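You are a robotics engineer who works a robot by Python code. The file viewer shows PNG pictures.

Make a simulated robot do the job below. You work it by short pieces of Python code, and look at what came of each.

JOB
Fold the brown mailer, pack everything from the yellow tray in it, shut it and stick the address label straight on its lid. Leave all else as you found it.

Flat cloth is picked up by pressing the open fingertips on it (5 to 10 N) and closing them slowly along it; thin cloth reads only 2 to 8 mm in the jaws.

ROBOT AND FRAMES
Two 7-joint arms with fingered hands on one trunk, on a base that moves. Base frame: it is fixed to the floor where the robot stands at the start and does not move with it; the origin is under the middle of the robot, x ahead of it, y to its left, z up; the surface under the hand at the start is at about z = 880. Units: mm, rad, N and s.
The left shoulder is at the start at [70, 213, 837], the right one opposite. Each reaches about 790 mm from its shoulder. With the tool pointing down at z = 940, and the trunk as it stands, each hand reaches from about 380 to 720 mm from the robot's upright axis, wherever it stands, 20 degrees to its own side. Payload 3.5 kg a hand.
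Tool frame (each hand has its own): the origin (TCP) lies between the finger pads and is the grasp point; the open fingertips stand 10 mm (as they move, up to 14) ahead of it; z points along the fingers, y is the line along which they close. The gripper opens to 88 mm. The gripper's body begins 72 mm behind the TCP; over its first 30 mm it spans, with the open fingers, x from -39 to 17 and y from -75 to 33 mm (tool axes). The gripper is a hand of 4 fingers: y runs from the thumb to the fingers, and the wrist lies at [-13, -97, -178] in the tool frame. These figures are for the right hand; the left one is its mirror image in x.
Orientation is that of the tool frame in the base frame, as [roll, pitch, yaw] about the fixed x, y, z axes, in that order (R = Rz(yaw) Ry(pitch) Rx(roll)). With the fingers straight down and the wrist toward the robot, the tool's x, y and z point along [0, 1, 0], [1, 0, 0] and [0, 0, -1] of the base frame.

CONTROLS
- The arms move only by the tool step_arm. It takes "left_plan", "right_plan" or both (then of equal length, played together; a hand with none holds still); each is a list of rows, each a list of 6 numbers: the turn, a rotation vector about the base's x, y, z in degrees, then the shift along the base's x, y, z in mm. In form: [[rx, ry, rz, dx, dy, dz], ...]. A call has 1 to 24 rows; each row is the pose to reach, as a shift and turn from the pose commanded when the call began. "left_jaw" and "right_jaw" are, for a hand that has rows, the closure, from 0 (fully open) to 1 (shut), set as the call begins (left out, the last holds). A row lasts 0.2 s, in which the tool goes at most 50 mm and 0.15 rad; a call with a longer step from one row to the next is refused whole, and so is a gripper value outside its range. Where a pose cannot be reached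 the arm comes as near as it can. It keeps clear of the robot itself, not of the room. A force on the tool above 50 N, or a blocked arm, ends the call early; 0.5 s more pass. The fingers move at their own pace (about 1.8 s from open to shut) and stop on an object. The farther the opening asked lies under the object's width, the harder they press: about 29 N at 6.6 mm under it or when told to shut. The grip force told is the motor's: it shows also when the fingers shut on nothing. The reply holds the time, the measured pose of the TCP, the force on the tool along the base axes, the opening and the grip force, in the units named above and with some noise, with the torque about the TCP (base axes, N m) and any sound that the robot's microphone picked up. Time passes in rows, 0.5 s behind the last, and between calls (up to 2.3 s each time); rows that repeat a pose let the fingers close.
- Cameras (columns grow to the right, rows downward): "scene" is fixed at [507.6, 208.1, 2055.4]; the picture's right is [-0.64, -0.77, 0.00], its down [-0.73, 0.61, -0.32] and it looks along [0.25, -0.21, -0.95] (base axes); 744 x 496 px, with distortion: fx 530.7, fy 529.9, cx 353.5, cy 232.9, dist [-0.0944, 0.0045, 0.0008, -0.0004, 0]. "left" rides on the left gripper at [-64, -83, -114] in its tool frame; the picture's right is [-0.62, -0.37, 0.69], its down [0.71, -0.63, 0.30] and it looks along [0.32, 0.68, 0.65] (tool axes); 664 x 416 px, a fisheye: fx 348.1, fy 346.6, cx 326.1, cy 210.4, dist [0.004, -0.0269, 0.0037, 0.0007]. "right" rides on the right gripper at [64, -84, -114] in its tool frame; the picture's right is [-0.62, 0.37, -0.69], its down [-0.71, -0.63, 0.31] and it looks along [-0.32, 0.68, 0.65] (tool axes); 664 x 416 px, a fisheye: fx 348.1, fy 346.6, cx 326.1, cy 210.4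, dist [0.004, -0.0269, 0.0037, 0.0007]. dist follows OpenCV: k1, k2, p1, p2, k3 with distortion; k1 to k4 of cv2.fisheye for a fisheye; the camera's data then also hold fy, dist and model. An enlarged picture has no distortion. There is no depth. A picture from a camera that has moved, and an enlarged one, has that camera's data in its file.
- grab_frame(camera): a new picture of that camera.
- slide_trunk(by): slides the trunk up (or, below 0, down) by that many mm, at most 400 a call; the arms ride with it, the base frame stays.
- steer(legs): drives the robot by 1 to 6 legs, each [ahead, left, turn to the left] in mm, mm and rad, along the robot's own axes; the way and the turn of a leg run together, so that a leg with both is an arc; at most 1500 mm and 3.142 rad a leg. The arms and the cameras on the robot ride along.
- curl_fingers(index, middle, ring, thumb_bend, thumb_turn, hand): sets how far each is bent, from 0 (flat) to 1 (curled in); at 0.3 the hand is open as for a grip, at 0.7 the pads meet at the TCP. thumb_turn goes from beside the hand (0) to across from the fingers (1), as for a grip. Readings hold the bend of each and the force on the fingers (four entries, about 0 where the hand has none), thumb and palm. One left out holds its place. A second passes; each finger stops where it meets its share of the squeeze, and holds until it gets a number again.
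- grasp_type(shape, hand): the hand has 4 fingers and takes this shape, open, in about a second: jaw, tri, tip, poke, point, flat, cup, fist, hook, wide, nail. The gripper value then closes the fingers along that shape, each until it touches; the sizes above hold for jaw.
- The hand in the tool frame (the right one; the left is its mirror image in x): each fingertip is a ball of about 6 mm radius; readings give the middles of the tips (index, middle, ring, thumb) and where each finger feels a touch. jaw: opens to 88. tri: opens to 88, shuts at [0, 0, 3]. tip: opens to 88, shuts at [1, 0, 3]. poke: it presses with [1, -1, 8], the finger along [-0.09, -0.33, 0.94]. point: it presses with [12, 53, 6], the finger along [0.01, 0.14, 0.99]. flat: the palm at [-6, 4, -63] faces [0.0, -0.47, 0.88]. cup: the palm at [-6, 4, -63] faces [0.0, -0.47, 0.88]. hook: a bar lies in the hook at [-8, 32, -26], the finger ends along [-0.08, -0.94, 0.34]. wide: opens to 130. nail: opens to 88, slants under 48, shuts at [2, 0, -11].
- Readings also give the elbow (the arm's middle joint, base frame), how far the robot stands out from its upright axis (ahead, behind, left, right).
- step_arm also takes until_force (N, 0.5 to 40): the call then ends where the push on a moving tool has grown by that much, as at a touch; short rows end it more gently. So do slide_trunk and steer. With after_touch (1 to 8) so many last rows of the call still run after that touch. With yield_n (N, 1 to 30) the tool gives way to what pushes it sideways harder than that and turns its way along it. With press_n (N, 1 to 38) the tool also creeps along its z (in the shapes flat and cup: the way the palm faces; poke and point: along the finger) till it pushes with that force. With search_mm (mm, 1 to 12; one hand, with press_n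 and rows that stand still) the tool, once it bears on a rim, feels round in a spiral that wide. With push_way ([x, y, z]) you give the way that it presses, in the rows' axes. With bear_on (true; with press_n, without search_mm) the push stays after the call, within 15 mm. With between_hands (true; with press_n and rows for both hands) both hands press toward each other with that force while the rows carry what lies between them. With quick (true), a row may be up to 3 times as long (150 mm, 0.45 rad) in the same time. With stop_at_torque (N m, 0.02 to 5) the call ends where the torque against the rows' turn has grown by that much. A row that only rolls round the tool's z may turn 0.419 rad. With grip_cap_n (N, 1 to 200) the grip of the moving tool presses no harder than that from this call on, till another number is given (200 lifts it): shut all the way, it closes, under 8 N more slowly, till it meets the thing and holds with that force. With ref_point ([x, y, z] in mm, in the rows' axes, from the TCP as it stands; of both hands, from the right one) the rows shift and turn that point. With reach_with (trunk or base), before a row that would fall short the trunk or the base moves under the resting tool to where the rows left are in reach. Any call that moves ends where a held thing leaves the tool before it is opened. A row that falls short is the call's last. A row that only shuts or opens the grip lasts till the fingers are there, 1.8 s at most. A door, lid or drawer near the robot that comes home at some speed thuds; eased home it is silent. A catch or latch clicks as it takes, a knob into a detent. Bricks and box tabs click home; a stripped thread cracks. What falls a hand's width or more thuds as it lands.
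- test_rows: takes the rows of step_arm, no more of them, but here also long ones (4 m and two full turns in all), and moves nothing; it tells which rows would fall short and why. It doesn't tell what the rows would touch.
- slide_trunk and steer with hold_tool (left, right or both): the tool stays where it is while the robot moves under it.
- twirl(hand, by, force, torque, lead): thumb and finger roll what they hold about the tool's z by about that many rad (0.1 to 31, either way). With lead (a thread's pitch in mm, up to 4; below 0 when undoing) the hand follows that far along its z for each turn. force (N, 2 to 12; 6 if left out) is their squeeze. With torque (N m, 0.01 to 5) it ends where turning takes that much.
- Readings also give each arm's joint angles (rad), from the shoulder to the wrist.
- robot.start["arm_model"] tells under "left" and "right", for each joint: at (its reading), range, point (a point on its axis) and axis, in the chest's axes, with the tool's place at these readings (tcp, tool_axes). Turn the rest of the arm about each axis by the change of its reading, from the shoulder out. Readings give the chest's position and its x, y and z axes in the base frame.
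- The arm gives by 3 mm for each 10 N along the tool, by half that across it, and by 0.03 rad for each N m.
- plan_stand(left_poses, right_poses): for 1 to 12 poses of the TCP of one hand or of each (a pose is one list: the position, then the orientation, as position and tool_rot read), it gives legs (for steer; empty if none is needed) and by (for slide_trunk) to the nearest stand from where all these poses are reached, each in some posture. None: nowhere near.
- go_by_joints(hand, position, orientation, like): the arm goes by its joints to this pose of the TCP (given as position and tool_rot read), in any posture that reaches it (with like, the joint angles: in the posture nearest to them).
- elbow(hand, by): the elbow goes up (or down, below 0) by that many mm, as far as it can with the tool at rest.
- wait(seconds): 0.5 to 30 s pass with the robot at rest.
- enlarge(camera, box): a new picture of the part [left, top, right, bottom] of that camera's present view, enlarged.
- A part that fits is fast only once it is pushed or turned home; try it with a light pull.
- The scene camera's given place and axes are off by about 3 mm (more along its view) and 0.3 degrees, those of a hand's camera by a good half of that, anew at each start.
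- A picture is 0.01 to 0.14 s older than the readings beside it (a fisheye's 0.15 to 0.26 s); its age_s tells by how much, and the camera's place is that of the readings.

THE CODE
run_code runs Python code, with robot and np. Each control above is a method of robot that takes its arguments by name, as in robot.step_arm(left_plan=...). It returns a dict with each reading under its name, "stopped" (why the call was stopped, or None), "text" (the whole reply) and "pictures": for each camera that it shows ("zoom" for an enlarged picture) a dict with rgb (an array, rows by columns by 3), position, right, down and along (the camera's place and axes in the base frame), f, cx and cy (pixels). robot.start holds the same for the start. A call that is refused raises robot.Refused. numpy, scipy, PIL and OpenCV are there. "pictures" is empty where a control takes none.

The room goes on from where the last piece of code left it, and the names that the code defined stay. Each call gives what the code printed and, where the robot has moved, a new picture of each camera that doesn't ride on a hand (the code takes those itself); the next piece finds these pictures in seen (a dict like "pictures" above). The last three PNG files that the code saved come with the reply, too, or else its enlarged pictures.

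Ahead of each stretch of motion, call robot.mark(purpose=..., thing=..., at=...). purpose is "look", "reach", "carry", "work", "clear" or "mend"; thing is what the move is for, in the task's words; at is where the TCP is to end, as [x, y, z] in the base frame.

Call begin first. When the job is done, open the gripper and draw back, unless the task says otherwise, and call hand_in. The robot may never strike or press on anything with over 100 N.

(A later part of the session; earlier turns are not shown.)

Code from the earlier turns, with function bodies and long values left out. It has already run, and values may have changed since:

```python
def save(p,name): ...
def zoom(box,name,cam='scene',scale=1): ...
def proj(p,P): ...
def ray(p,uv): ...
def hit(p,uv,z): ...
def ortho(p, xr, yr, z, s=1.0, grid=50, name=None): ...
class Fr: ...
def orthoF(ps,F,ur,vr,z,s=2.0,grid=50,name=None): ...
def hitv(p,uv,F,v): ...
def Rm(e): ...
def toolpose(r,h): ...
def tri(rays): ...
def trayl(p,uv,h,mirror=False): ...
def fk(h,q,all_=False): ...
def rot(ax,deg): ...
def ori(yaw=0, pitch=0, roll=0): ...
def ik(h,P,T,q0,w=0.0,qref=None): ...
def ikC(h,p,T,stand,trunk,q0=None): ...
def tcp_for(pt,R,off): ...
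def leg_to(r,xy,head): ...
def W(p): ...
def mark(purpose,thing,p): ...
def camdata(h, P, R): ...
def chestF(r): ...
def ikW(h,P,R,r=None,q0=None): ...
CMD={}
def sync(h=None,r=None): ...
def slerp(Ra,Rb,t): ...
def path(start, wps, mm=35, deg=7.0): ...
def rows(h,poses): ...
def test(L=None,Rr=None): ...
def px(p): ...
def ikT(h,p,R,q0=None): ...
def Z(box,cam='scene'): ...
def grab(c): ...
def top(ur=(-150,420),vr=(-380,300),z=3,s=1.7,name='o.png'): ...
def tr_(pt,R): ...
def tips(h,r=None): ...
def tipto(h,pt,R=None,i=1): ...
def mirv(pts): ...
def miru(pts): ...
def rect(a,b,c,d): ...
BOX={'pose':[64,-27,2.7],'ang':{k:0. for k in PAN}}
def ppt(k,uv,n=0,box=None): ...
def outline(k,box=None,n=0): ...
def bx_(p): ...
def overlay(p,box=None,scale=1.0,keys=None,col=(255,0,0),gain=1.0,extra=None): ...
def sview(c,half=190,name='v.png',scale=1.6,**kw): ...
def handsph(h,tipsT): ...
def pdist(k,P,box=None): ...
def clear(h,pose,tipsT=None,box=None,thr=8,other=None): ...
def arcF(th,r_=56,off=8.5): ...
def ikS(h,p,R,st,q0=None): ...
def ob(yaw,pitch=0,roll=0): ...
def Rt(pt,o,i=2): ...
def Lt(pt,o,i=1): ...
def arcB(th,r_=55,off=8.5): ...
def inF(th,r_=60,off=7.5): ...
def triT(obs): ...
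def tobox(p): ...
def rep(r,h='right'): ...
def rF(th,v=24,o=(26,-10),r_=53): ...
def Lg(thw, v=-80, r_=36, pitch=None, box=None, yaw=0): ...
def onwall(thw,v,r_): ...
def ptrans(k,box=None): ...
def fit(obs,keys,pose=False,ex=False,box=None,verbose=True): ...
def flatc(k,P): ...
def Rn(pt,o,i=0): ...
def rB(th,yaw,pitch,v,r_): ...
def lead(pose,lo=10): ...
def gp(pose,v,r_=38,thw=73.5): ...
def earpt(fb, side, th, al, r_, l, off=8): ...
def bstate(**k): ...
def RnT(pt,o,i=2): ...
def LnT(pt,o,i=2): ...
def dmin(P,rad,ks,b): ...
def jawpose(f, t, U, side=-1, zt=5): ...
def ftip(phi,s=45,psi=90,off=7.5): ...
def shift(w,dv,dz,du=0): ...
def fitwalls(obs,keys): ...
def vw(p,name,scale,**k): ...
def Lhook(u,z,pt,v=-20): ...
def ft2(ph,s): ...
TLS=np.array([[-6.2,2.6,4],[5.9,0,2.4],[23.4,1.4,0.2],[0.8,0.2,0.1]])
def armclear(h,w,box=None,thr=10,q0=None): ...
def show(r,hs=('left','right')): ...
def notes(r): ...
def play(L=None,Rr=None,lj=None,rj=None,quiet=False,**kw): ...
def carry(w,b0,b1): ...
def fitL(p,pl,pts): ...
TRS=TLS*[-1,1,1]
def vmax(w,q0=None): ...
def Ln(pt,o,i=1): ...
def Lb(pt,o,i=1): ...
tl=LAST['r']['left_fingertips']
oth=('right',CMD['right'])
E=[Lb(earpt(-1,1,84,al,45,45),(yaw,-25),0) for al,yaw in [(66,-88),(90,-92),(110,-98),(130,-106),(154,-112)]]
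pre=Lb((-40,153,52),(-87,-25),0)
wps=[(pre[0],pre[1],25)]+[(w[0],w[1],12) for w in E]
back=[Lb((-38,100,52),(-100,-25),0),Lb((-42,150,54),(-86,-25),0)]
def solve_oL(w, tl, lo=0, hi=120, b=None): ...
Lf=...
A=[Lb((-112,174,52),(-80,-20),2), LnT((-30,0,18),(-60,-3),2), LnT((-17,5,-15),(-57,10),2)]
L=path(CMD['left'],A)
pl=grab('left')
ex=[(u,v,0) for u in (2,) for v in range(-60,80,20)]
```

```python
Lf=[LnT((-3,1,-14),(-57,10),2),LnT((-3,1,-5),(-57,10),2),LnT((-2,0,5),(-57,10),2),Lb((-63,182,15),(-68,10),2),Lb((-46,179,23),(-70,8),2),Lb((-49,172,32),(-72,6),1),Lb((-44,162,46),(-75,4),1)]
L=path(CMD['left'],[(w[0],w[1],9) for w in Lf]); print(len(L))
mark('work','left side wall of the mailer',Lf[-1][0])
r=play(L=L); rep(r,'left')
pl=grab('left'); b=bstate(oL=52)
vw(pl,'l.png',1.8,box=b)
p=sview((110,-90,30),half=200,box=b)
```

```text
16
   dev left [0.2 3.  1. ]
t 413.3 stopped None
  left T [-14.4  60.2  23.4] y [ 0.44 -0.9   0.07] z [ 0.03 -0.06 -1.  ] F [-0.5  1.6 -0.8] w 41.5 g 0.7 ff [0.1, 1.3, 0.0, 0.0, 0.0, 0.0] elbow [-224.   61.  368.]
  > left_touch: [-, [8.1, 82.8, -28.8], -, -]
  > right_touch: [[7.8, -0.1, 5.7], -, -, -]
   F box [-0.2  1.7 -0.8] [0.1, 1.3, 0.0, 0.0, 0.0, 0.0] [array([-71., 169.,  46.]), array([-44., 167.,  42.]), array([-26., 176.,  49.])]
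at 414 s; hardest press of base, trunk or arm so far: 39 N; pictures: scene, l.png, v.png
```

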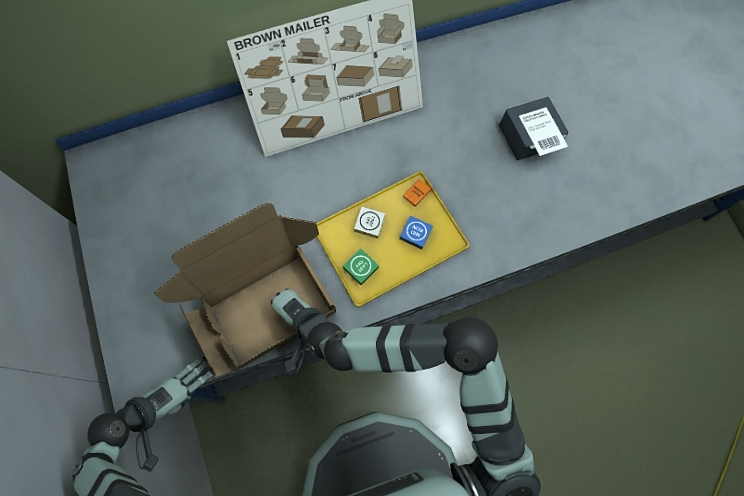

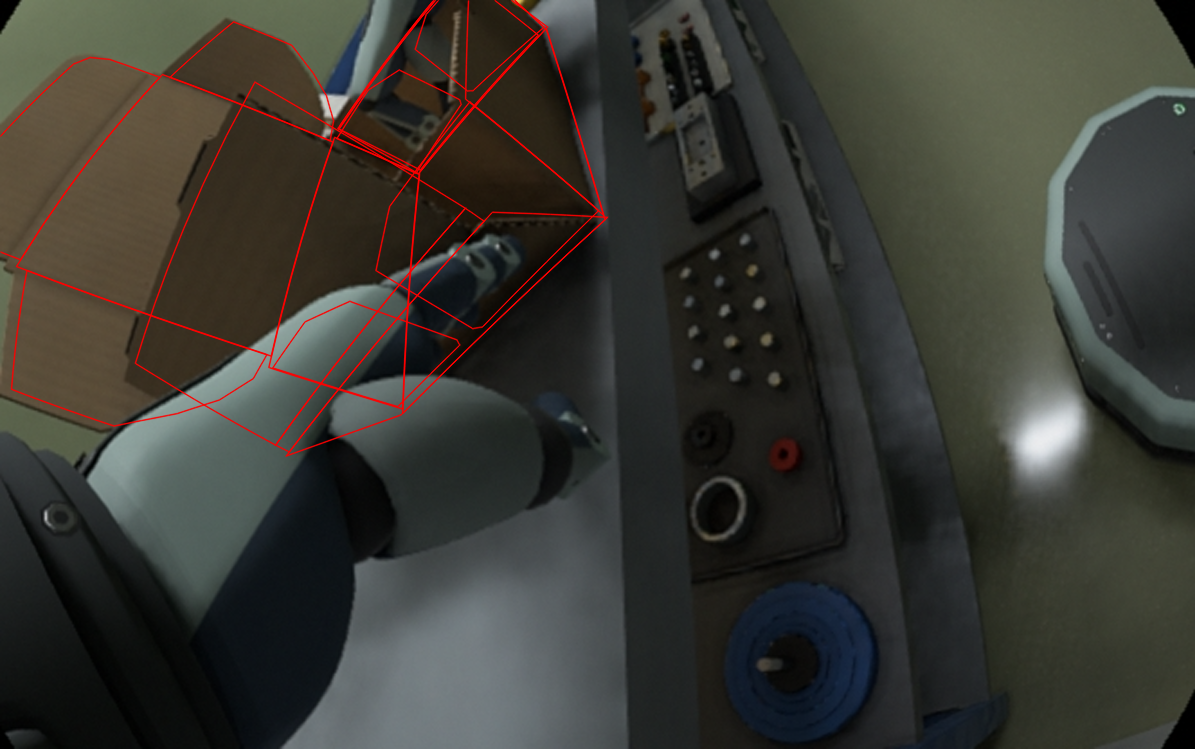

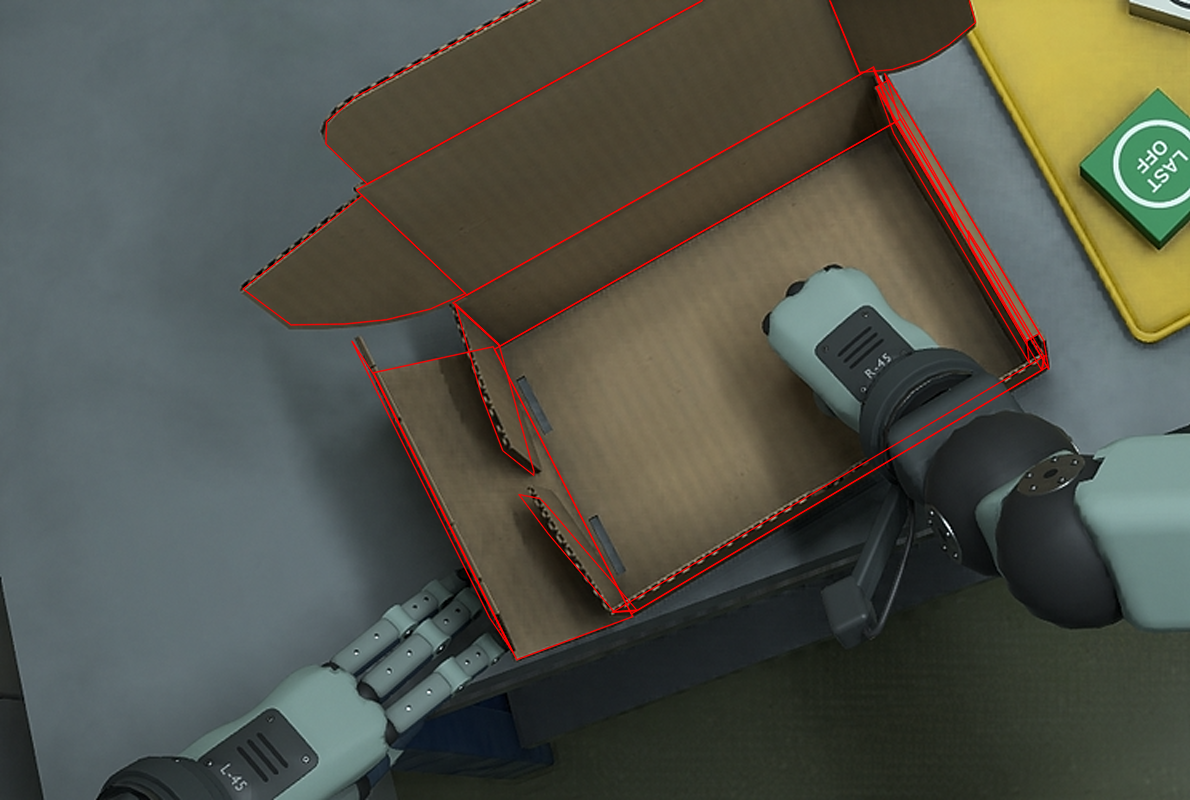

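```python
BOX['ang'].update(oL=50,eFL=84,eBL=84)
def jtips(h,c):
    o=np.array([[5,49,2],[-9,50,3],[-23,50,0],[0,-50,1]],float); s=np.array([[5,6,3],[-9,6,3],[-23,6,0],[0,-7,3]],float)
    t=o+(s-o)*c
    if h=='left': t[:,0]*=-1
    return t
for U in (-20,):
  print('U',U)
  for nm,f,t in [('68',ftip(68,46),(126,52)),('82',ftip(82,46),(126,52)),('112',ft2(112,36),(126,52)),('140',ft2(140,42),(126,50)),('162',ft2(162,45),(126,44))]:
    w,c,pt=jawpose(f,t,U,+1,2.5)
    ph=int(nm); b=bstate(oL=89,sL=min(ph,90),iL=max(0,ph-90),eFL=90,eBL=90)
    print(nm,np.round(f),c,pt,w[0].round(0),vmax(w),clear('left',w,jtips('left',c),b,6,oth),armclear('left',w,b))
  w,c,pt=jawpose(ftip(68,46),(126,52),U,+1,2.5)
  for dv,dz in [(92,6),(50,16),(22,11)]:
    w2=shift(w,dv,dz); print(dv,dz,vmax(w2),clear('left',w2,jtips('left',c),bstate(oL=44),6,oth))
print(TLS,TRS)
```

```text
U -20
68 [ 79. 103.] 0.34 47.2 [ 66. -69.  79.] (0, 177) {'eFL:thumb': 4, 'oL:thumb': 0, 'iL:idx': 0, 'iL:mid': 0, 'iL:ring': 2} {'el': [-176.0, 143.0, 246.0], 'err': 0.0}
82 [74. 93.] 0.38 38.1 [ 67. -72.  74.] (0, 167) {'eFL:thumb': 4, 'oL:thumb': 0, 'iL:idx': 0, 'iL:mid': 0, 'iL:ring': 3} {'el': [-175.0, 121.0, 277.0], 'err': 0.0}
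112 [81. 72.] 0.57 24.3 [ 66. -69.  65.] (0, 144) {'eFL:thumb': 4, 'oL:thumb': 0, 'iL:idx': -1, 'iL:mid': -1, 'iL:ring': 1} {'el': [-178.0, 88.0, 313.0], 'err': 0.0}
140 [82. 52.] 0.63 2.1 [ 67. -69.  53.] (0, 82) {'eFL:thumb': 4, 'oL:thumb': 0, 'iL:idx': -1, 'iL:mid': -1, 'iL:ring': 1} {'el': [-176.0, 14.0, 352.0], 'err': 0.0}
162 [92. 39.] 0.74 -9.1 [ 66. -65.  44.] (0, 46) {'eFL:thumb': 4, 'oL:thumb': 0, 'iL:idx': -1, 'iL:mid': -1, 'iL:ring': 1} {'el': [-174.0, -27.0, 359.0], 'err': 0.0}
92 6 (0, 244) {'iL:idx': -6, 'iL:mid': -8, 'iL:ring': -7}
50 16 (0, 218) {'sL:thumb': 0, 'iL:idx': 4, 'iL:thumb': -3, 'iL:mid': 6, 'iL:ring': 5}
22 11 (0, 195) {'oL:thumb': 5, 'sL:thumb': -2, 'iL:palm': -7, 'iL:thumb': -9}
[[-6.2  2.6  4. ]
 [ 5.9  0.   2.4]
 [23.4  1.4  0.2]
 [ 0.8  0.2  0.1]] [[  6.2   2.6   4. ]
 [ -5.9   0.    2.4]
 [-23.4   1.4   0.2]
 [ -0.8   0.2   0.1]]
at 414 s; hardest press of base, trunk or arm so far: 39 N; pictures: none, as the robot has not moved
```

```python
def Jb(pt,yaw,pitch,c,i=1,h='left'):
    R=ob(yaw,pitch); return (bx_(pt)-R@jtips(h,c)[i],R)
up=[Lb((-36,145,57),(-78,2),1),Lb((-30,124,62),(-80,0),1)]
c0=0.34
AP=[(Jb((-34,186,46),-70,8,c0),46),(Jb((-34,190,72),-62,26,c0),46),(Jb((-32,184,104),-58,40,c0),46),(Jb((-28,160,113),-64,44,c0),52),(Jb((-24,130,118),-74,47,c0),66),(Jb((-21,101,114),-84,47,c0),78)]
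print(up[-1][0].round(0))
for w,a in AP:
    b=bstate(oL=a)
    print(w[0].round(0),tobox(w[0]+w[1]@jtips('left',c0)[3]).round(0),vmax(w),clear('left',w,jtips('left',c0),b,6,oth),armclear('left',w,b))
t=test(L=path(CMD['left'],up+[w for w,a in AP]+[jawpose(ftip(68,46),(126,52),-20,+1,2.5)[0]]))
```

```text
[13. 28. 44.]
[11. 34. 44.] [-66. 249.  38.] (0, 172) {'oL:idx': -1, 'oL:mid': 2, 'sL:idx': -3, 'sL:mid': -1, 'iL:idx': -3, 'iL:mid': -1} {'el': [-232.0, 58.0, 374.0], 'err': 0.0}
[ 8. 32. 59.] [-72. 242.  42.] (0, 199) {} {'el': [-263.0, 105.0, 362.0], 'err': 0.0}
[13. 21. 84.] [-69. 226.  60.] (0, 202) {'iL:idx': 1} {'el': [-279.0, 133.0, 346.0], 'err': 0.0}
[24.  0. 91.] [-59. 202.  65.] (0, 201) {'iL:idx': -8, 'iL:mid': -5, 'iL:ring': 4} {'el': [-266.0, 144.0, 329.0], 'err': 0.0}
[ 38. -26.  94.] [-46. 175.  67.] (0, 199) {'iL:idx': -6, 'iL:mid': -7, 'iL:ring': -1} {'el': [-239.0, 153.0, 303.0], 'err': 0.0}
[ 50. -50.  90.] [-35. 149.  63.] (0, 190) {'iL:idx': -7, 'iL:mid': -8, 'iL:ring': -6} {'el': [-203.0, 147.0, 277.0], 'err': 0.0}
every row is in reach
left fingertips at the last pose, as now bent (base frame): [[774.0, 273.0, 1034.0], [785.0, 264.0, 1042.0], [812.0, 266.0, 1033.0], [788.0, 306.0, 985.0]]
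at 416 s; hardest press of base, trunk or arm so far: 39 N; pictures: scene
```

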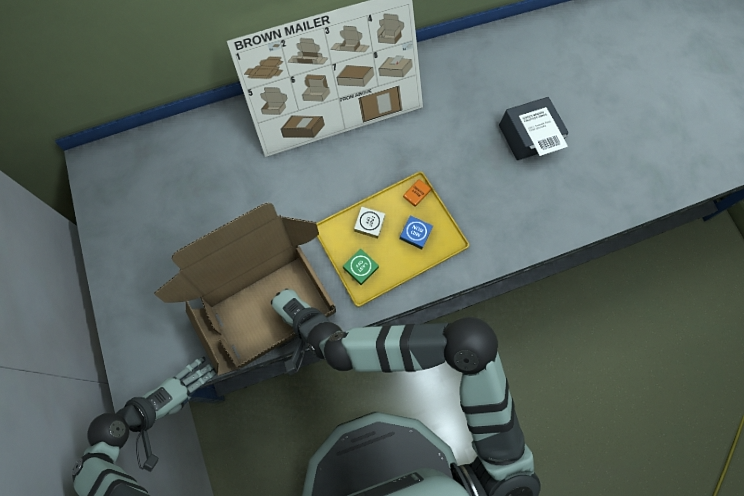

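```python
up=[Lb((-36,145,57),(-78,2),1),Lb((-28,123,62),(-80,0),1)]
L=path(CMD['left'],[(w[0],w[1],9) for w in up]); print(len(L))
mark('work','left side wall of the mailer',up[-1][0])
r=play(L=L); rep(r,'left')
pl=grab('left'); b=bstate(oL=88,eFL=90,eBL=90)
vw(pl,'l.png',1.8,box=b)
p=sview((90,-70,50),half=140,box=b)
```

```text
6
   dev left [0.5 4.2 0.2]
t 417.9 stopped None
  left T [15.4 31.4 44.7] y [ 0.37 -0.93  0.  ] z [ 0.01 -0.   -1.  ] F [-3.4  6.2 -0.2] w 47.6 g 2.9 ff [2.4, 3.7, 0.0, 0.0, 0.1, 0.0] elbow [-209.   38.  373.]
  > left_touch: [[-14.1, 90.4, -25.6], [8.8, 93.5, -13.9], -, -]
  > right_touch: [[7.5, 0.6, 6.3], -, -, -]
   F box [-2.2  6.7 -0.2] [2.4, 3.7, 0.0, 0.0, 0.1, 0.0] [array([-45., 129.,  70.]), array([-22., 130.,  59.]), array([ -8., 137.,  65.])]
at 419 s; hardest press of base, trunk or arm so far: 39 N; pictures: scene, l.png, v.png
```

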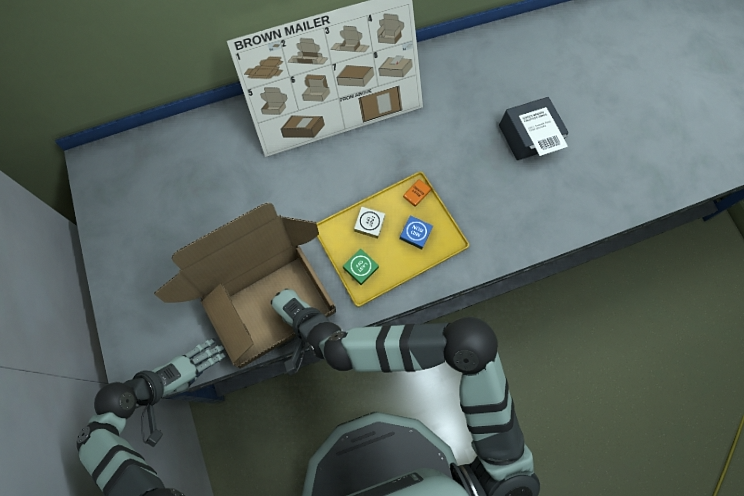

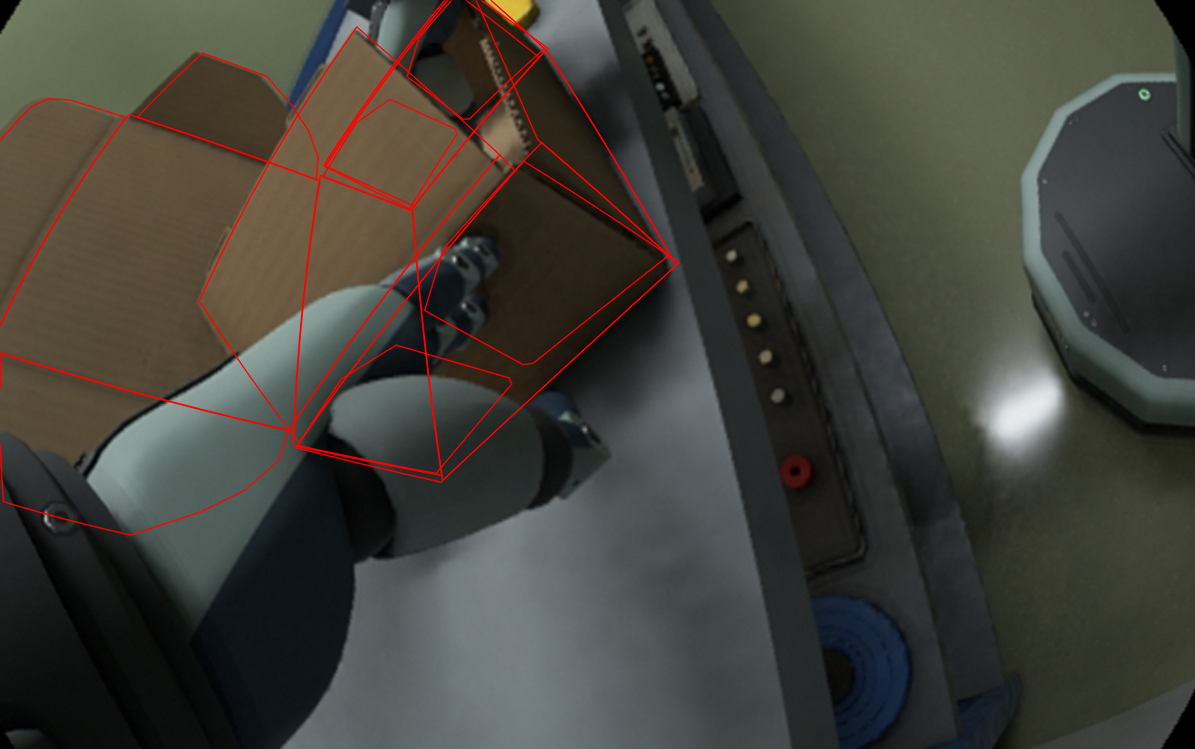

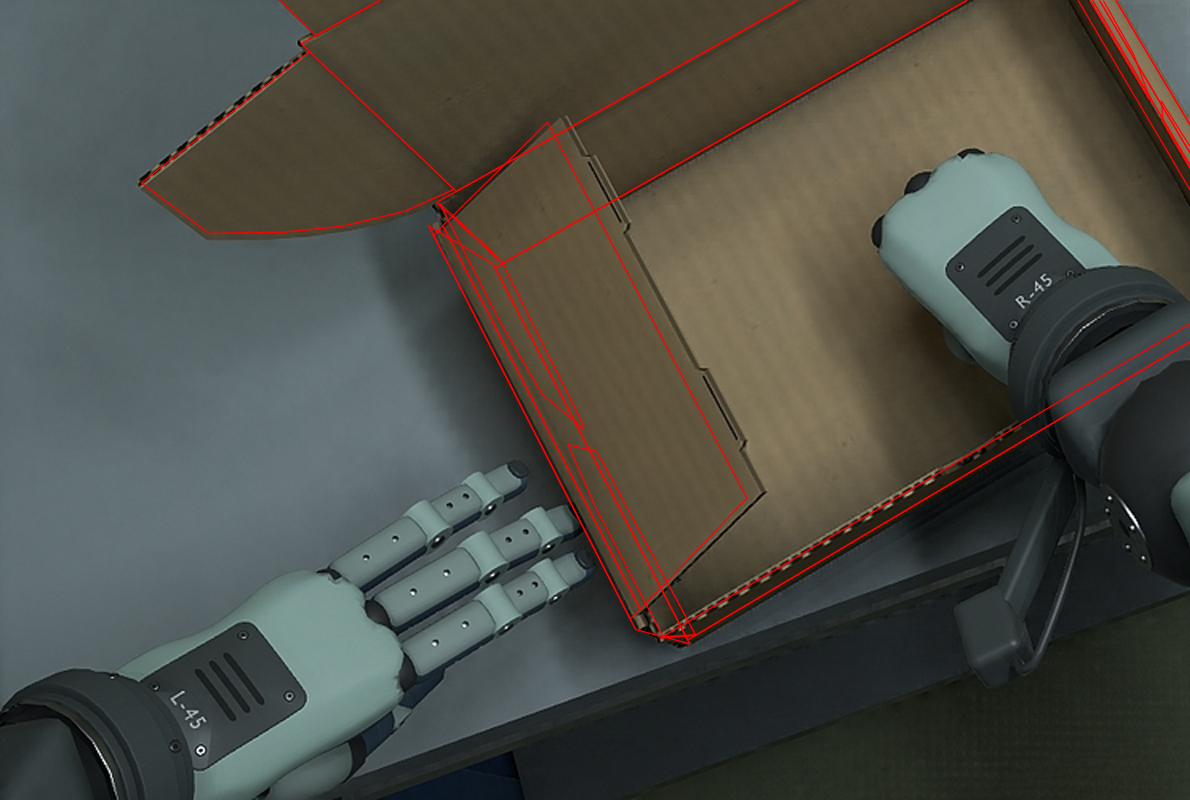

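```python
w1=Jb((-34,190,46),-72,6,c0); w2=Jb((-34,192,72),-62,26,c0); w3=Jb((-32,187,104),-58,39,c0)
L=path(CMD['left'],[(w1[0],w1[1],1.6)])
print(len(L)); L=L[:0]+[ (CMD['left'][0]+(w1[0]-CMD['left'][0])*s, slerp(CMD['left'][1],w1[1],s)) for s in (0.3,0.55,0.75,0.9,1)]
L+=path(w1,[w2,w3],deg=6)
print(len(L),[vmax(w)[1] for w in L])
mark('reach','left inner panel of the mailer',w3[0])
r=play(L=L,lj=c0); rep(r,'left'); print(r['left_fingertips'])
pl=grab('left'); b=bstate(oL=46,sL=50,eFL=86,eBL=86)
vw(pl,'l.png',1.8,box=b)
p=sview((80,-40,50),half=150,box=b)
```

```text
8
12 [160, 165, 169, 172, 174, 183, 190, 197, 201, 203, 204, 204]
   dev left [1.  1.9 1.8]
t 421.9 stopped None
  left T [12.9 26.5 86.1] y [ 0.53 -0.57  0.63] z [ 0.43 -0.45 -0.78] F [ 0.3  0.5 -0.3] w 57.6 g 0.1 ff [0.3, 0.0, 0.0, 0.0, 0.0, 0.0] elbow [-273.  126.  351.]
  > right_touch: [[6.7, 0.7, 5.4], -, -, -]
   F box [ 0.4  0.5 -0.3] [0.3, 0.0, 0.0, 0.0, 0.0, 0.0] [array([-43., 181., 105.]), array([-31., 189., 105.]), array([-20., 196., 106.])]
[[-5.1, 35.0, 3.4], [9.2, 34.4, 3.4], [22.4, 34.7, 2.0], [0.0, -36.4, 2.1]]
at 423 s; hardest press of base, trunk or arm so far: 39 N; pictures: scene, l.png, v.png
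```

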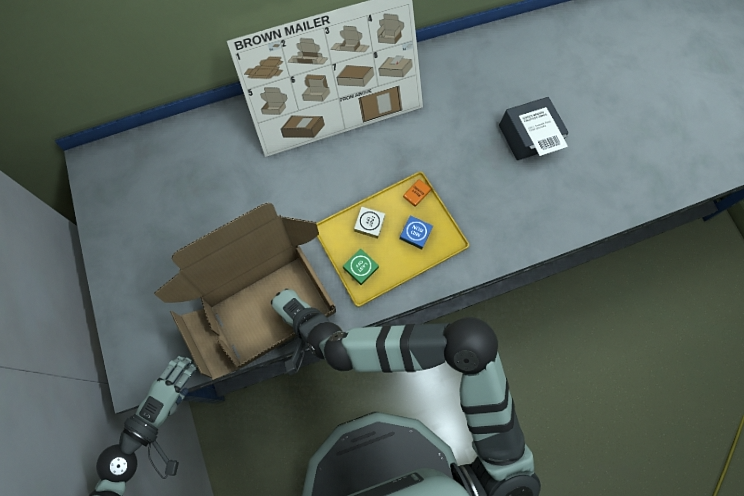

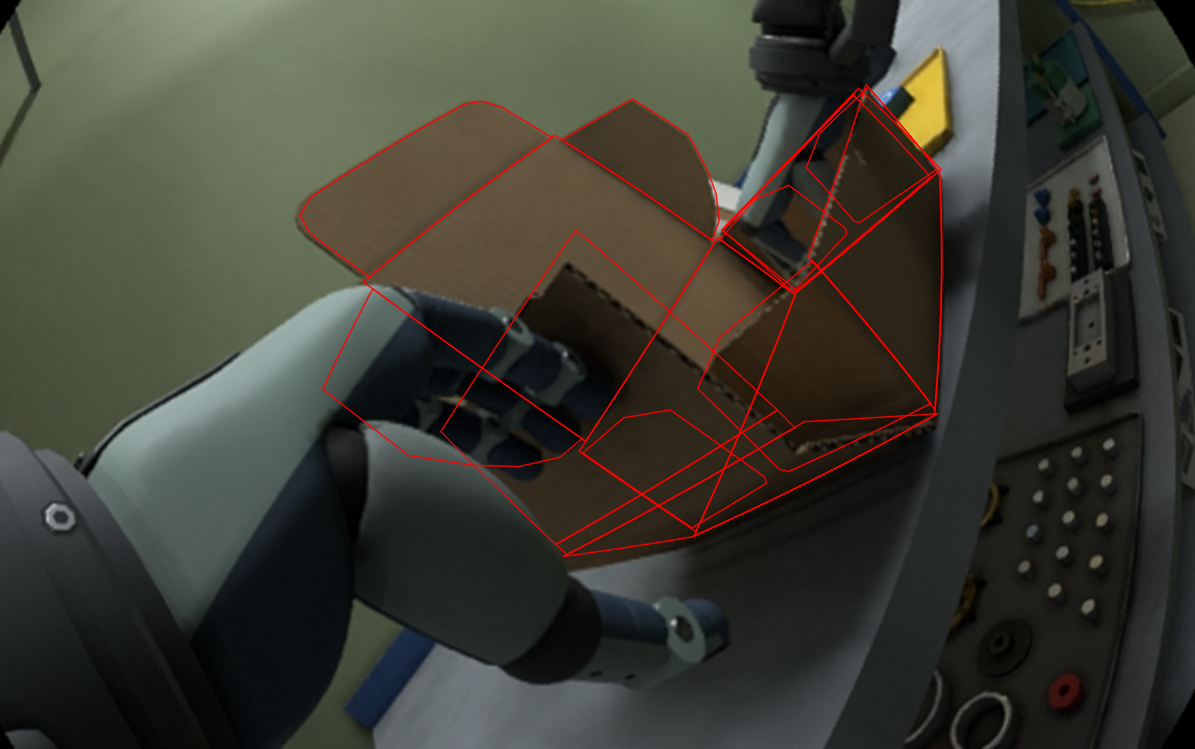

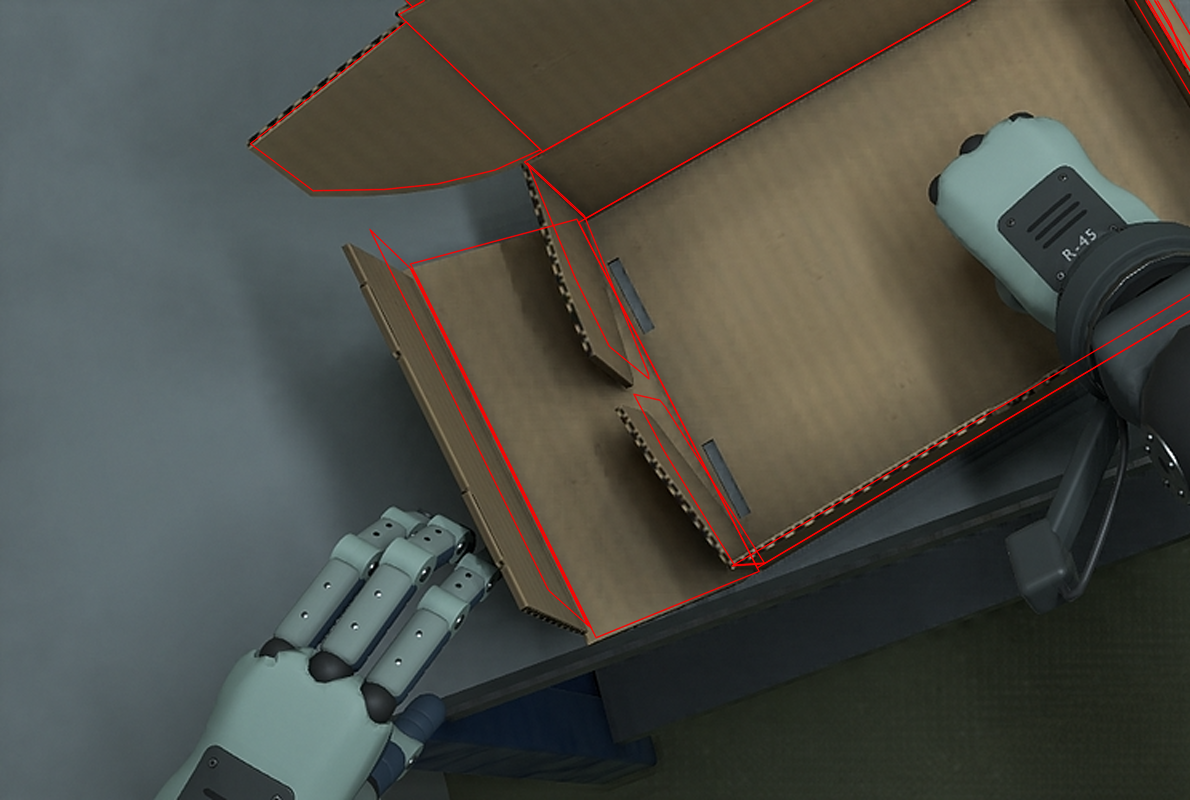

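```python
J68,c68,_=jawpose(ftip(68,46),(126,52),-18,+1,2.5); J82,c82,_=jawpose(ftip(82,46),(126,52),-18,+1,2.5)
wp=[Jb((-28,160,112),-64,43,c0),Jb((-24,130,117),-74,46,c0),Jb((-20,101,113),-84,47,c0),J68,J82]
L=path(CMD['left'],[(w[0],w[1],12) for w in wp],deg=5); print(len(L),[vmax(w)[1] for w in L])
mark('work','left inner panel of the mailer',J82[0])
r=play(L=L); rep(r,'left'); print(tobox(tips('left')[3]).round(0))
pl=grab('left'); b=bstate(oL=88,sL=80,eFL=90,eBL=90)
vw(pl,'l.png',1.8,box=b)
p=sview((90,-70,50),half=140,box=b)
pr=grab('right'); vw(pr,'r.png',1.8,box=b)
```

```text
14 [204, 203, 201, 201, 201, 200, 198, 196, 192, 188, 183, 178, 175, 170]
   dev left [0.2 2.7 1.7]
t 426.0 stopped None
  left T [ 69.2 -68.7  76.1] y [ 0.15 -0.77  0.61] z [ 0.12 -0.6  -0.79] F [0.9 0.  1.5] w 57.7 g 0.0 ff [0.1, 1.0, 0.1, 0.1, 0.1, 0.0] elbow [-189.  140.  272.]
  > left_touch: [-, [9.4, 36.6, 11.6], -, -]
  > right_touch: [[7.1, 0.2, 5.0], -, -, -]
   F box [ 0.9 -0.2  1.5] [0.1, 1.0, 0.1, 0.1, 0.1, 0.0] [array([-22.,  74.,  95.]), array([-8., 74., 95.]), array([ 5., 76., 96.])]
[-17. 132.  52.]
at 428 s; hardest press of base, trunk or arm so far: 39 N; pictures: scene, l.png, v.png, r.png
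```

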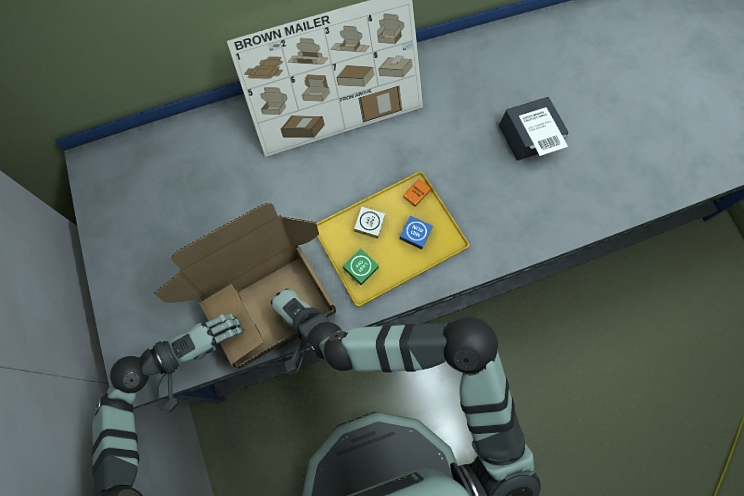

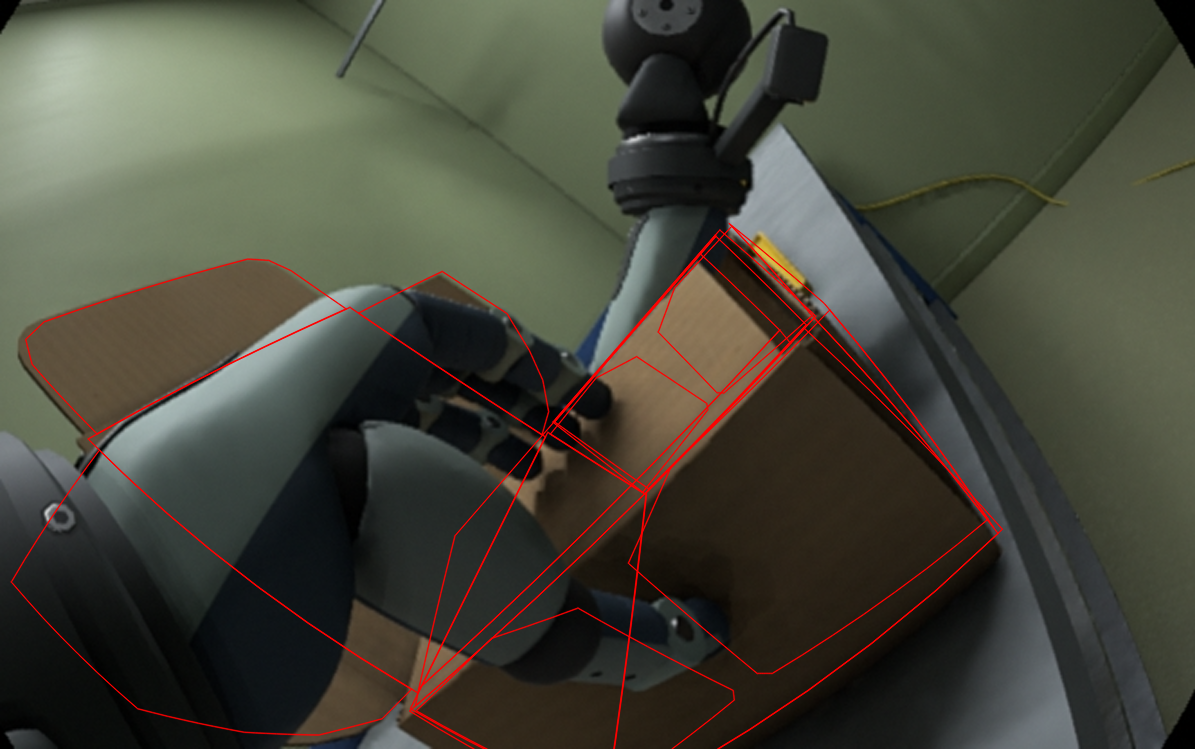

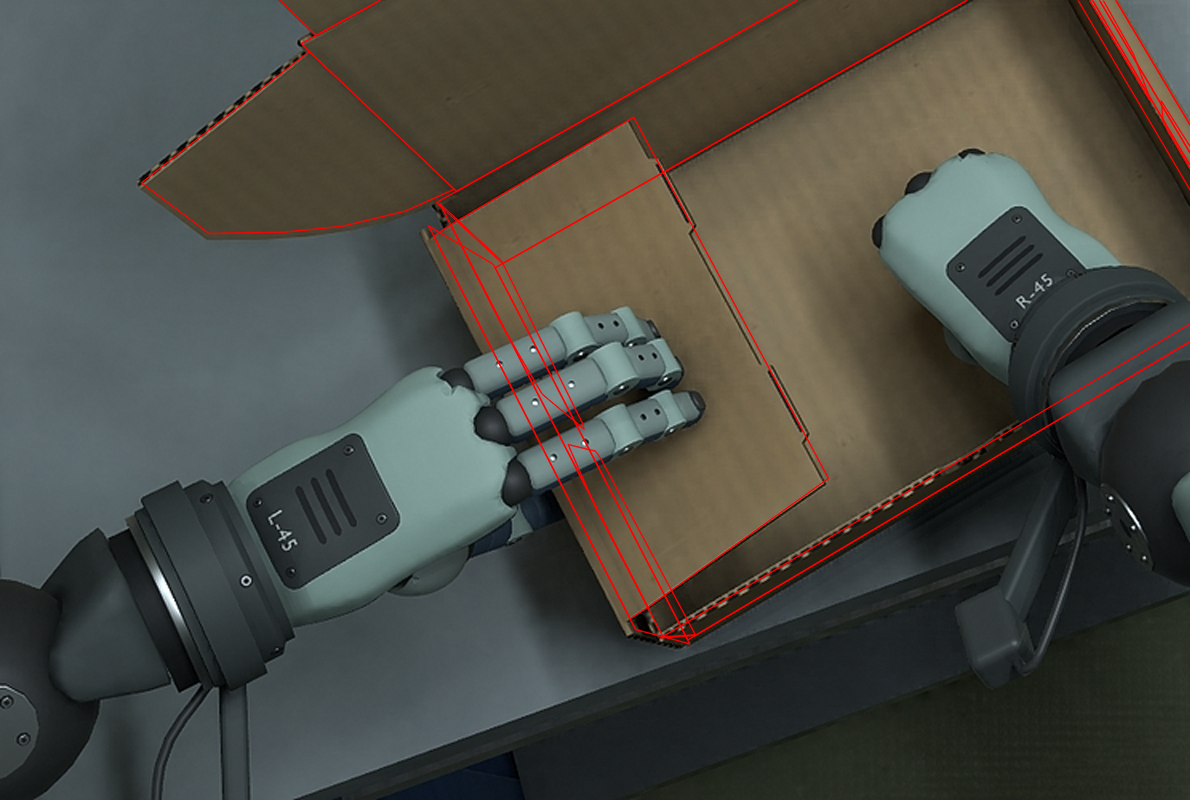

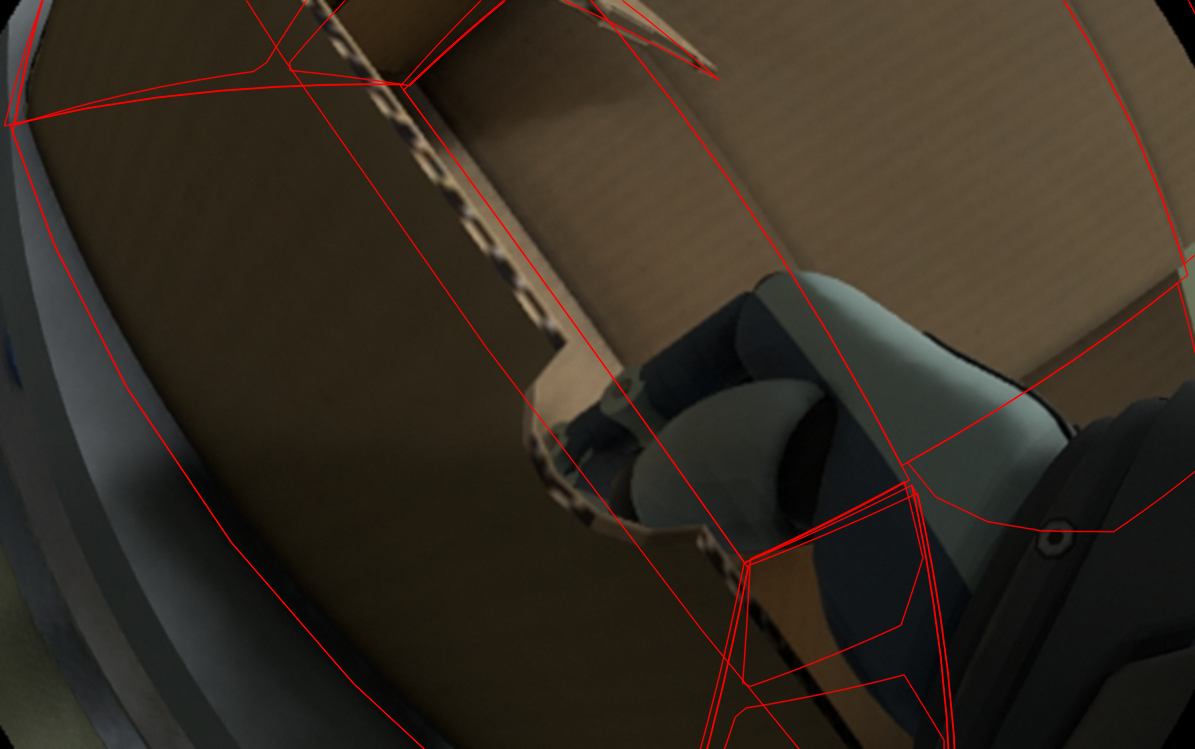

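```python
seq=[(ft2(112,36),(126.5,52),4),(ft2(140,42),(126.5,50),4),(ft2(162,45),(126.5,43),3)]
mark('work','left inner panel of the mailer',jawpose(*seq[-1][:2],-18,+1,2.5)[0][0])
for f,t,n in seq:
    w,c,pt=jawpose(f,t,-18,+1,2.5); w=shift(w,-2,-1)
    s0=CMD['left']; L=[(s0[0]+(w[0]-s0[0])*k/n,slerp(s0[1],w[1],k/n)) for k in range(1,n+1)]
    r=play(L=L,lj=c); rep(r,'left'); print(c,pt,tobox(tips('left')[3]).round(0))
    if r['stopped'] or max(r['left_finger forces'])>8: break
pl=grab('left'); b=bstate(oL=88,sL=90,iL=70,eFL=90,eBL=90)
vw(pl,'l.png',1.8,box=b)
p=sview((90,-70,50),half=140,box=b)
```

```text
t 429.2 stopped None
  left T [ 69.6 -69.   63.9] y [ 0.18 -0.9   0.41] z [ 0.09 -0.4  -0.91] F [0.6 1.  3.8] w 44.0 g 5.3 ff [2.1, 1.5, 0.0, 0.0, 3.3, 0.0] elbow [-190.  104.  312.]
  > left_touch: [[-4.8, 24.4, 6.7], [9.0, 28.6, 9.8], -, [-1.0, -22.9, 5.4]]
  > right_touch: [[6.5, 0.1, 5.9], -, -, -]
   F box [0.8 0.8 3.8] [2.1, 1.5, 0.0, 0.0, 3.3, 0.0] [array([-21.,  77.,  72.]), array([-8., 75., 74.]), array([ 6., 80., 75.])]
0.57 24.0 [-16. 128.  50.]
t 430.5 stopped None
  left T [ 69.2 -69.6  54.5] y [ 0.19 -0.98  0.04] z [ 0.01 -0.04 -1.  ] F [0.2 1.2 2.9] w 35.7 g 5.6 ff [3.0, 0.2, 0.1, 0.0, 3.3, 0.0] elbow [-184.   32.  356.]
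  > left_touch: [[-5.4, 18.9, 6.0], [10.1, 21.4, 8.2], -, [-0.1, -17.9, 2.0]]
  > right_touch: [[6.9, 0.9, 6.3], -, -, -]
   F box [0.4 1.2 2.9] [3.0, 0.2, 0.1, 0.0, 3.3, 0.0] [array([-23.,  81.,  53.]), array([-8., 78., 52.]), array([ 6., 78., 56.])]
0.63 2.1 [-17. 126.  51.]
   dev left [0.8 3.7 2.1]
t 431.6 stopped None
  left T [ 68.7 -62.5  44.3] y [ 0.2  -0.97 -0.13] z [-0.02  0.13 -0.99] F [-0.   3.2  4.6] w 24.3 g 13.8 ff [4.0, 0.3, 0.0, 0.0, 7.9, 0.0] elbow [-179.   -3.  366.]
  > left_touch: [[-5.6, 10.5, 3.9], [8.8, 11.0, 4.2], -, [0.4, -10.2, 0.8]]
  > right_touch: [[7.1, -0.3, 6.0], -, -, -]
   F box [0.6 3.1 4.6] [4.0, 0.3, 0.0, 0.0, 7.9, 0.0] [array([-21.,  97.,  41.]), array([-8., 94., 39.]), array([ 7., 91., 42.])]
0.74 -7.4 [-17. 125.  46.]
at 433 s; hardest press of base, trunk or arm so far: 39 N; pictures: scene, l.png, v.png
```

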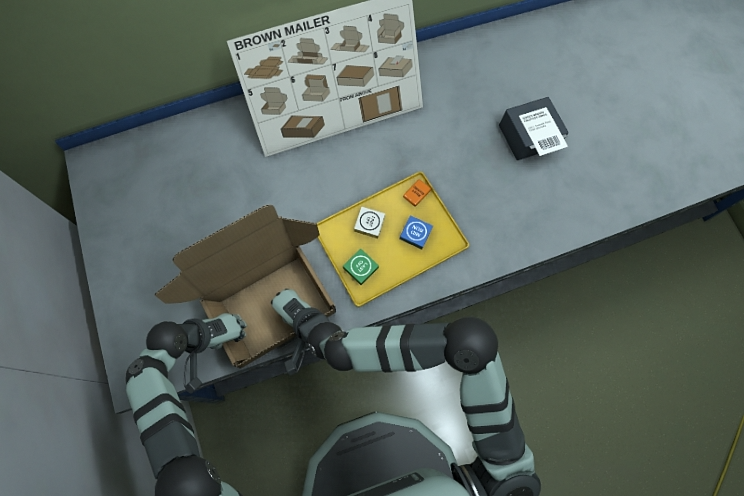

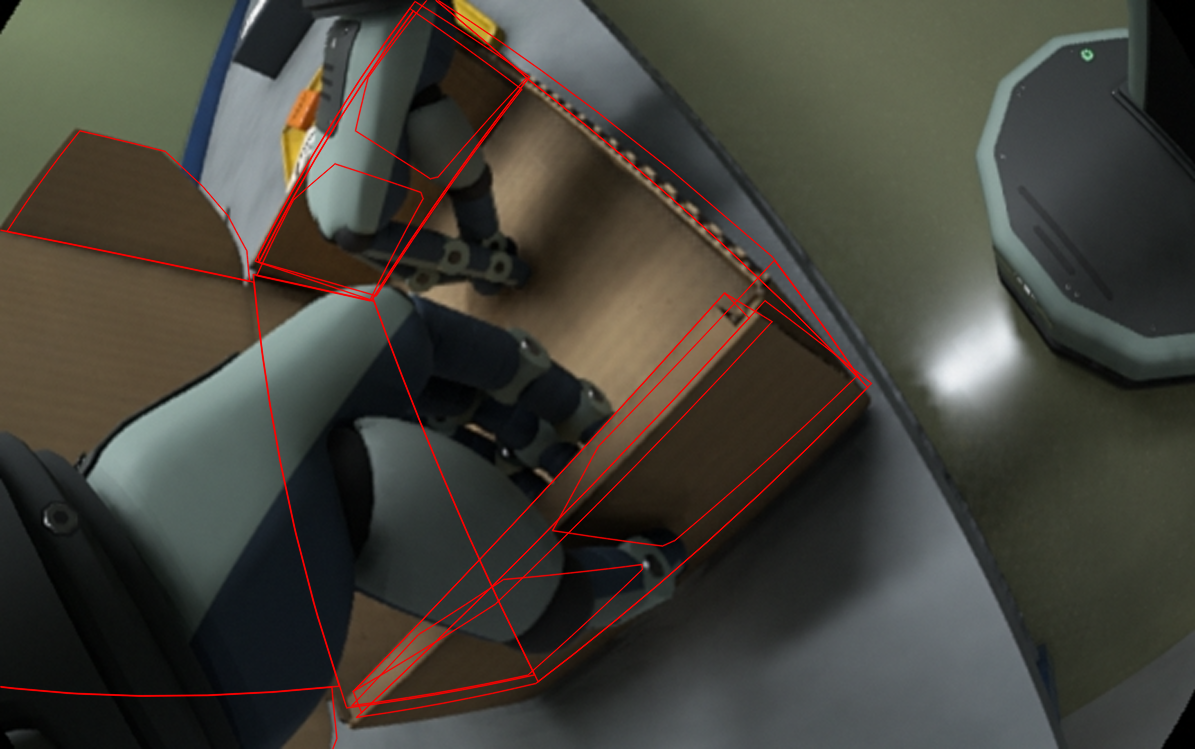

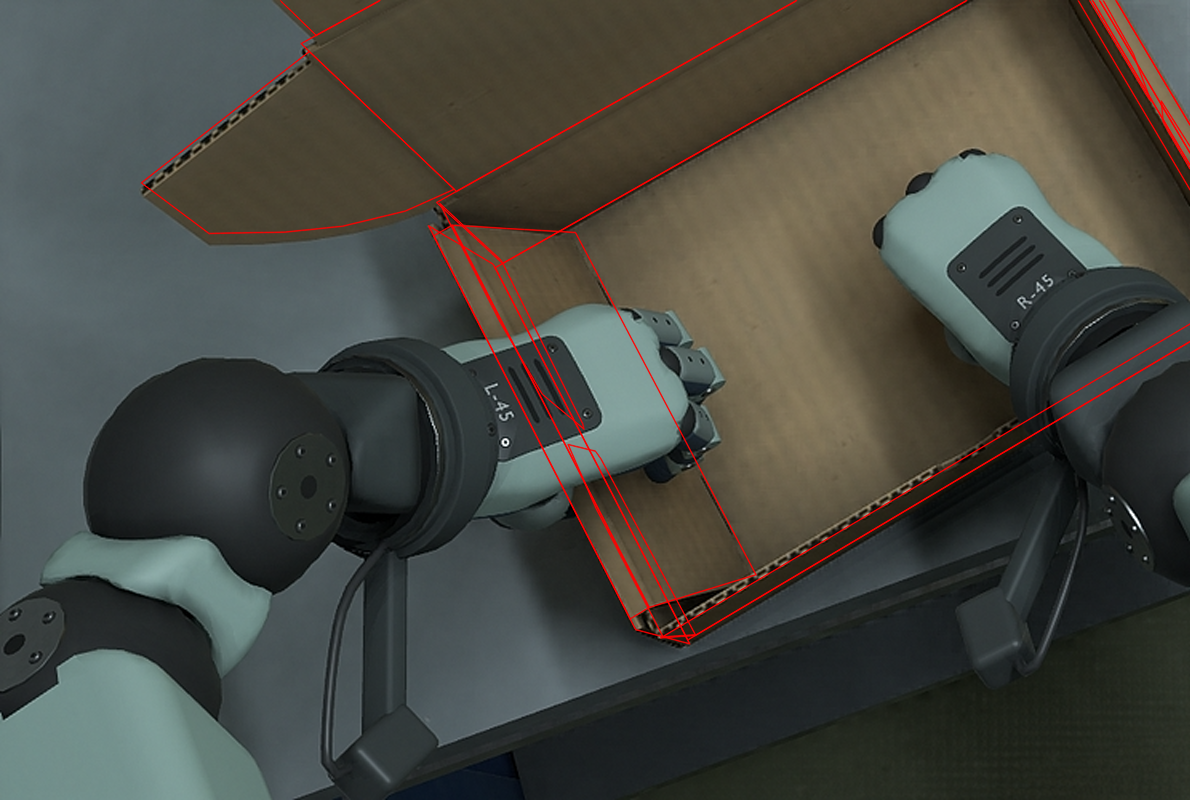

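```python
b=bstate(oL=90,sL=90,iL=90,eFL=90,eBL=90)
for pt in (-20,-12,-6,0,8):
    for z in (26,30,34):
        w=(bx_((-18,115.5,z)),ob(-90,pt)); cl=clear('left',w,jtips('left',0.93),b,8,oth)
        print(pt,z,{k:v for k,v in cl.items() if 'sL' in k or 'palm' in k or 'other' in k or 'F:' in k or 'cam' in k})
print(CMD['left'][0],tobox(CMD['left'][0]))
```

```text
-20 26 {'sL:thumb': 1}
-20 30 {'sL:thumb': 3}
-20 34 {'sL:thumb': 4}
-12 26 {'sL:palm': 7, 'sL:thumb': 6, 'iL:palm': 7}
-12 30 {}
-12 34 {}
-6 26 {'oL:palm': 8, 'sL:palm': 4, 'iL:palm': 4}
-6 30 {'sL:palm': 6, 'iL:palm': 6}
-6 34 {}
0 26 {'eFL:palm': 6, 'oL:palm': 5, 'sL:idx': 6, 'sL:palm': 0, 'sL:mid': 7, 'sL:ring': 6, 'iL:palm': 0}
0 30 {'oL:palm': 8, 'sL:idx': 8, 'sL:palm': 3, 'sL:ring': 8, 'iL:palm': 3}
0 34 {'sL:palm': 7, 'iL:palm': 7}
8 26 {'eFL:palm': 3, 'oL:palm': 0, 'sL:idx': 0, 'sL:palm': -3, 'sL:mid': 0, 'sL:ring': 0, 'iL:palm': -3}
8 30 {'eFL:palm': 6, 'oL:palm': 3, 'sL:idx': 3, 'sL:palm': 1, 'sL:mid': 3, 'sL:ring': 3, 'iL:palm': 1}
8 34 {'oL:palm': 7, 'sL:idx': 4, 'sL:palm': 5, 'sL:mid': 6, 'sL:ring': 5, 'iL:palm': 5}
[ 67.91 -66.24  42.24] [-18.   106.86  42.24]
at 433 s; hardest press of base, trunk or arm so far: 39 N; pictures: none, as the robot has not moved
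```

```python
w1=(bx_((-14,102,27)),ob(-90,-12)); w2=(bx_((-14,113,28.5)),ob(-90,-10))
s0=CMD['left']; L=[(s0[0]+(w1[0]-s0[0])*k,slerp(s0[1],w1[1],k)) for k in (0.3,0.7,1)]
mark('work','left side wall of the mailer (tabs into slots)',w2[0])
r=play(L=L,lj=0.66); rep(r,'left'); print(tobox(tips('left')[3]).round(0))
L=[(w1[0]+(w2[0]-w1[0])*k,slerp(w1[1],w2[1],k)) for k in (0.2,0.5,0.8,1,1,1,1,1)]
r=play(L=L,lj=1,grip_cap_n=200); rep(r,'left'); print(tobox(tips('left')[3]).round(0))
pl=grab('left'); b=bstate(oL=90,sL=90,iL=90,eFL=90,eBL=90)
vw(pl,'l.png',1.8,box=b)
p=sview((90,-70,50),half=140,box=b)
```

```text
dev left [-0.6  0.7  2.5]
t 433.7 stopped None
  left T [ 72.1 -69.6  29.5] y [ 0.19 -0.96 -0.21] z [-0.03  0.21 -0.98] F [-1.8  1.4  4.1] w 31.5 g 0.0 ff [1.1, 0.2, 0.0, 0.0, 4.2, 0.0] elbow [-171.  -21.  360.]
  > left_touch: [[-5.1, 17.3, 6.5], -, -, [-2.0, -25.5, -42.5]]
  > right_touch: [[7.1, 1.2, 6.1], -, -, -]
   F box [-1.5  1.7  4.1] [1.1, 0.2, 0.0, 0.0, 4.2, 0.0] [array([-19.,  83.,  22.]), array([-5., 81., 21.]), array([ 9., 82., 25.])]
[-16. 126.  33.]
   dev left [-0.7  3.6  0.9]
t 435.5 stopped None
  left T [ 70.  -55.9  29.4] y [ 0.19 -0.97 -0.18] z [-0.04  0.17 -0.98] F [-2.3  3.9  1.6] w 10.3 g 28.5 ff [13.0, 5.4, 1.3, 0.0, 23.8, 0.0] elbow [-172.  -11.  358.]
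  > left_touch: [[-2.3, 5.7, 2.1], [8.7, 5.3, 1.7], [22.6, 4.2, 0.2], [-0.4, -4.5, -0.3]]
  > right_touch: [[7.4, 0.2, 5.2], -, -, -]
   F box [-1.5  4.2  1.6] [13.0, 5.4, 1.3, 0.0, 23.8, 0.0] [array([-17., 110.,  26.]), array([ -5., 109.,  26.]), array([  9., 107.,  28.])]
[-14. 124.  30.]
at 436 s; hardest press of base, trunk or arm so far: 39 N; pictures: scene, l.png, v.png
```

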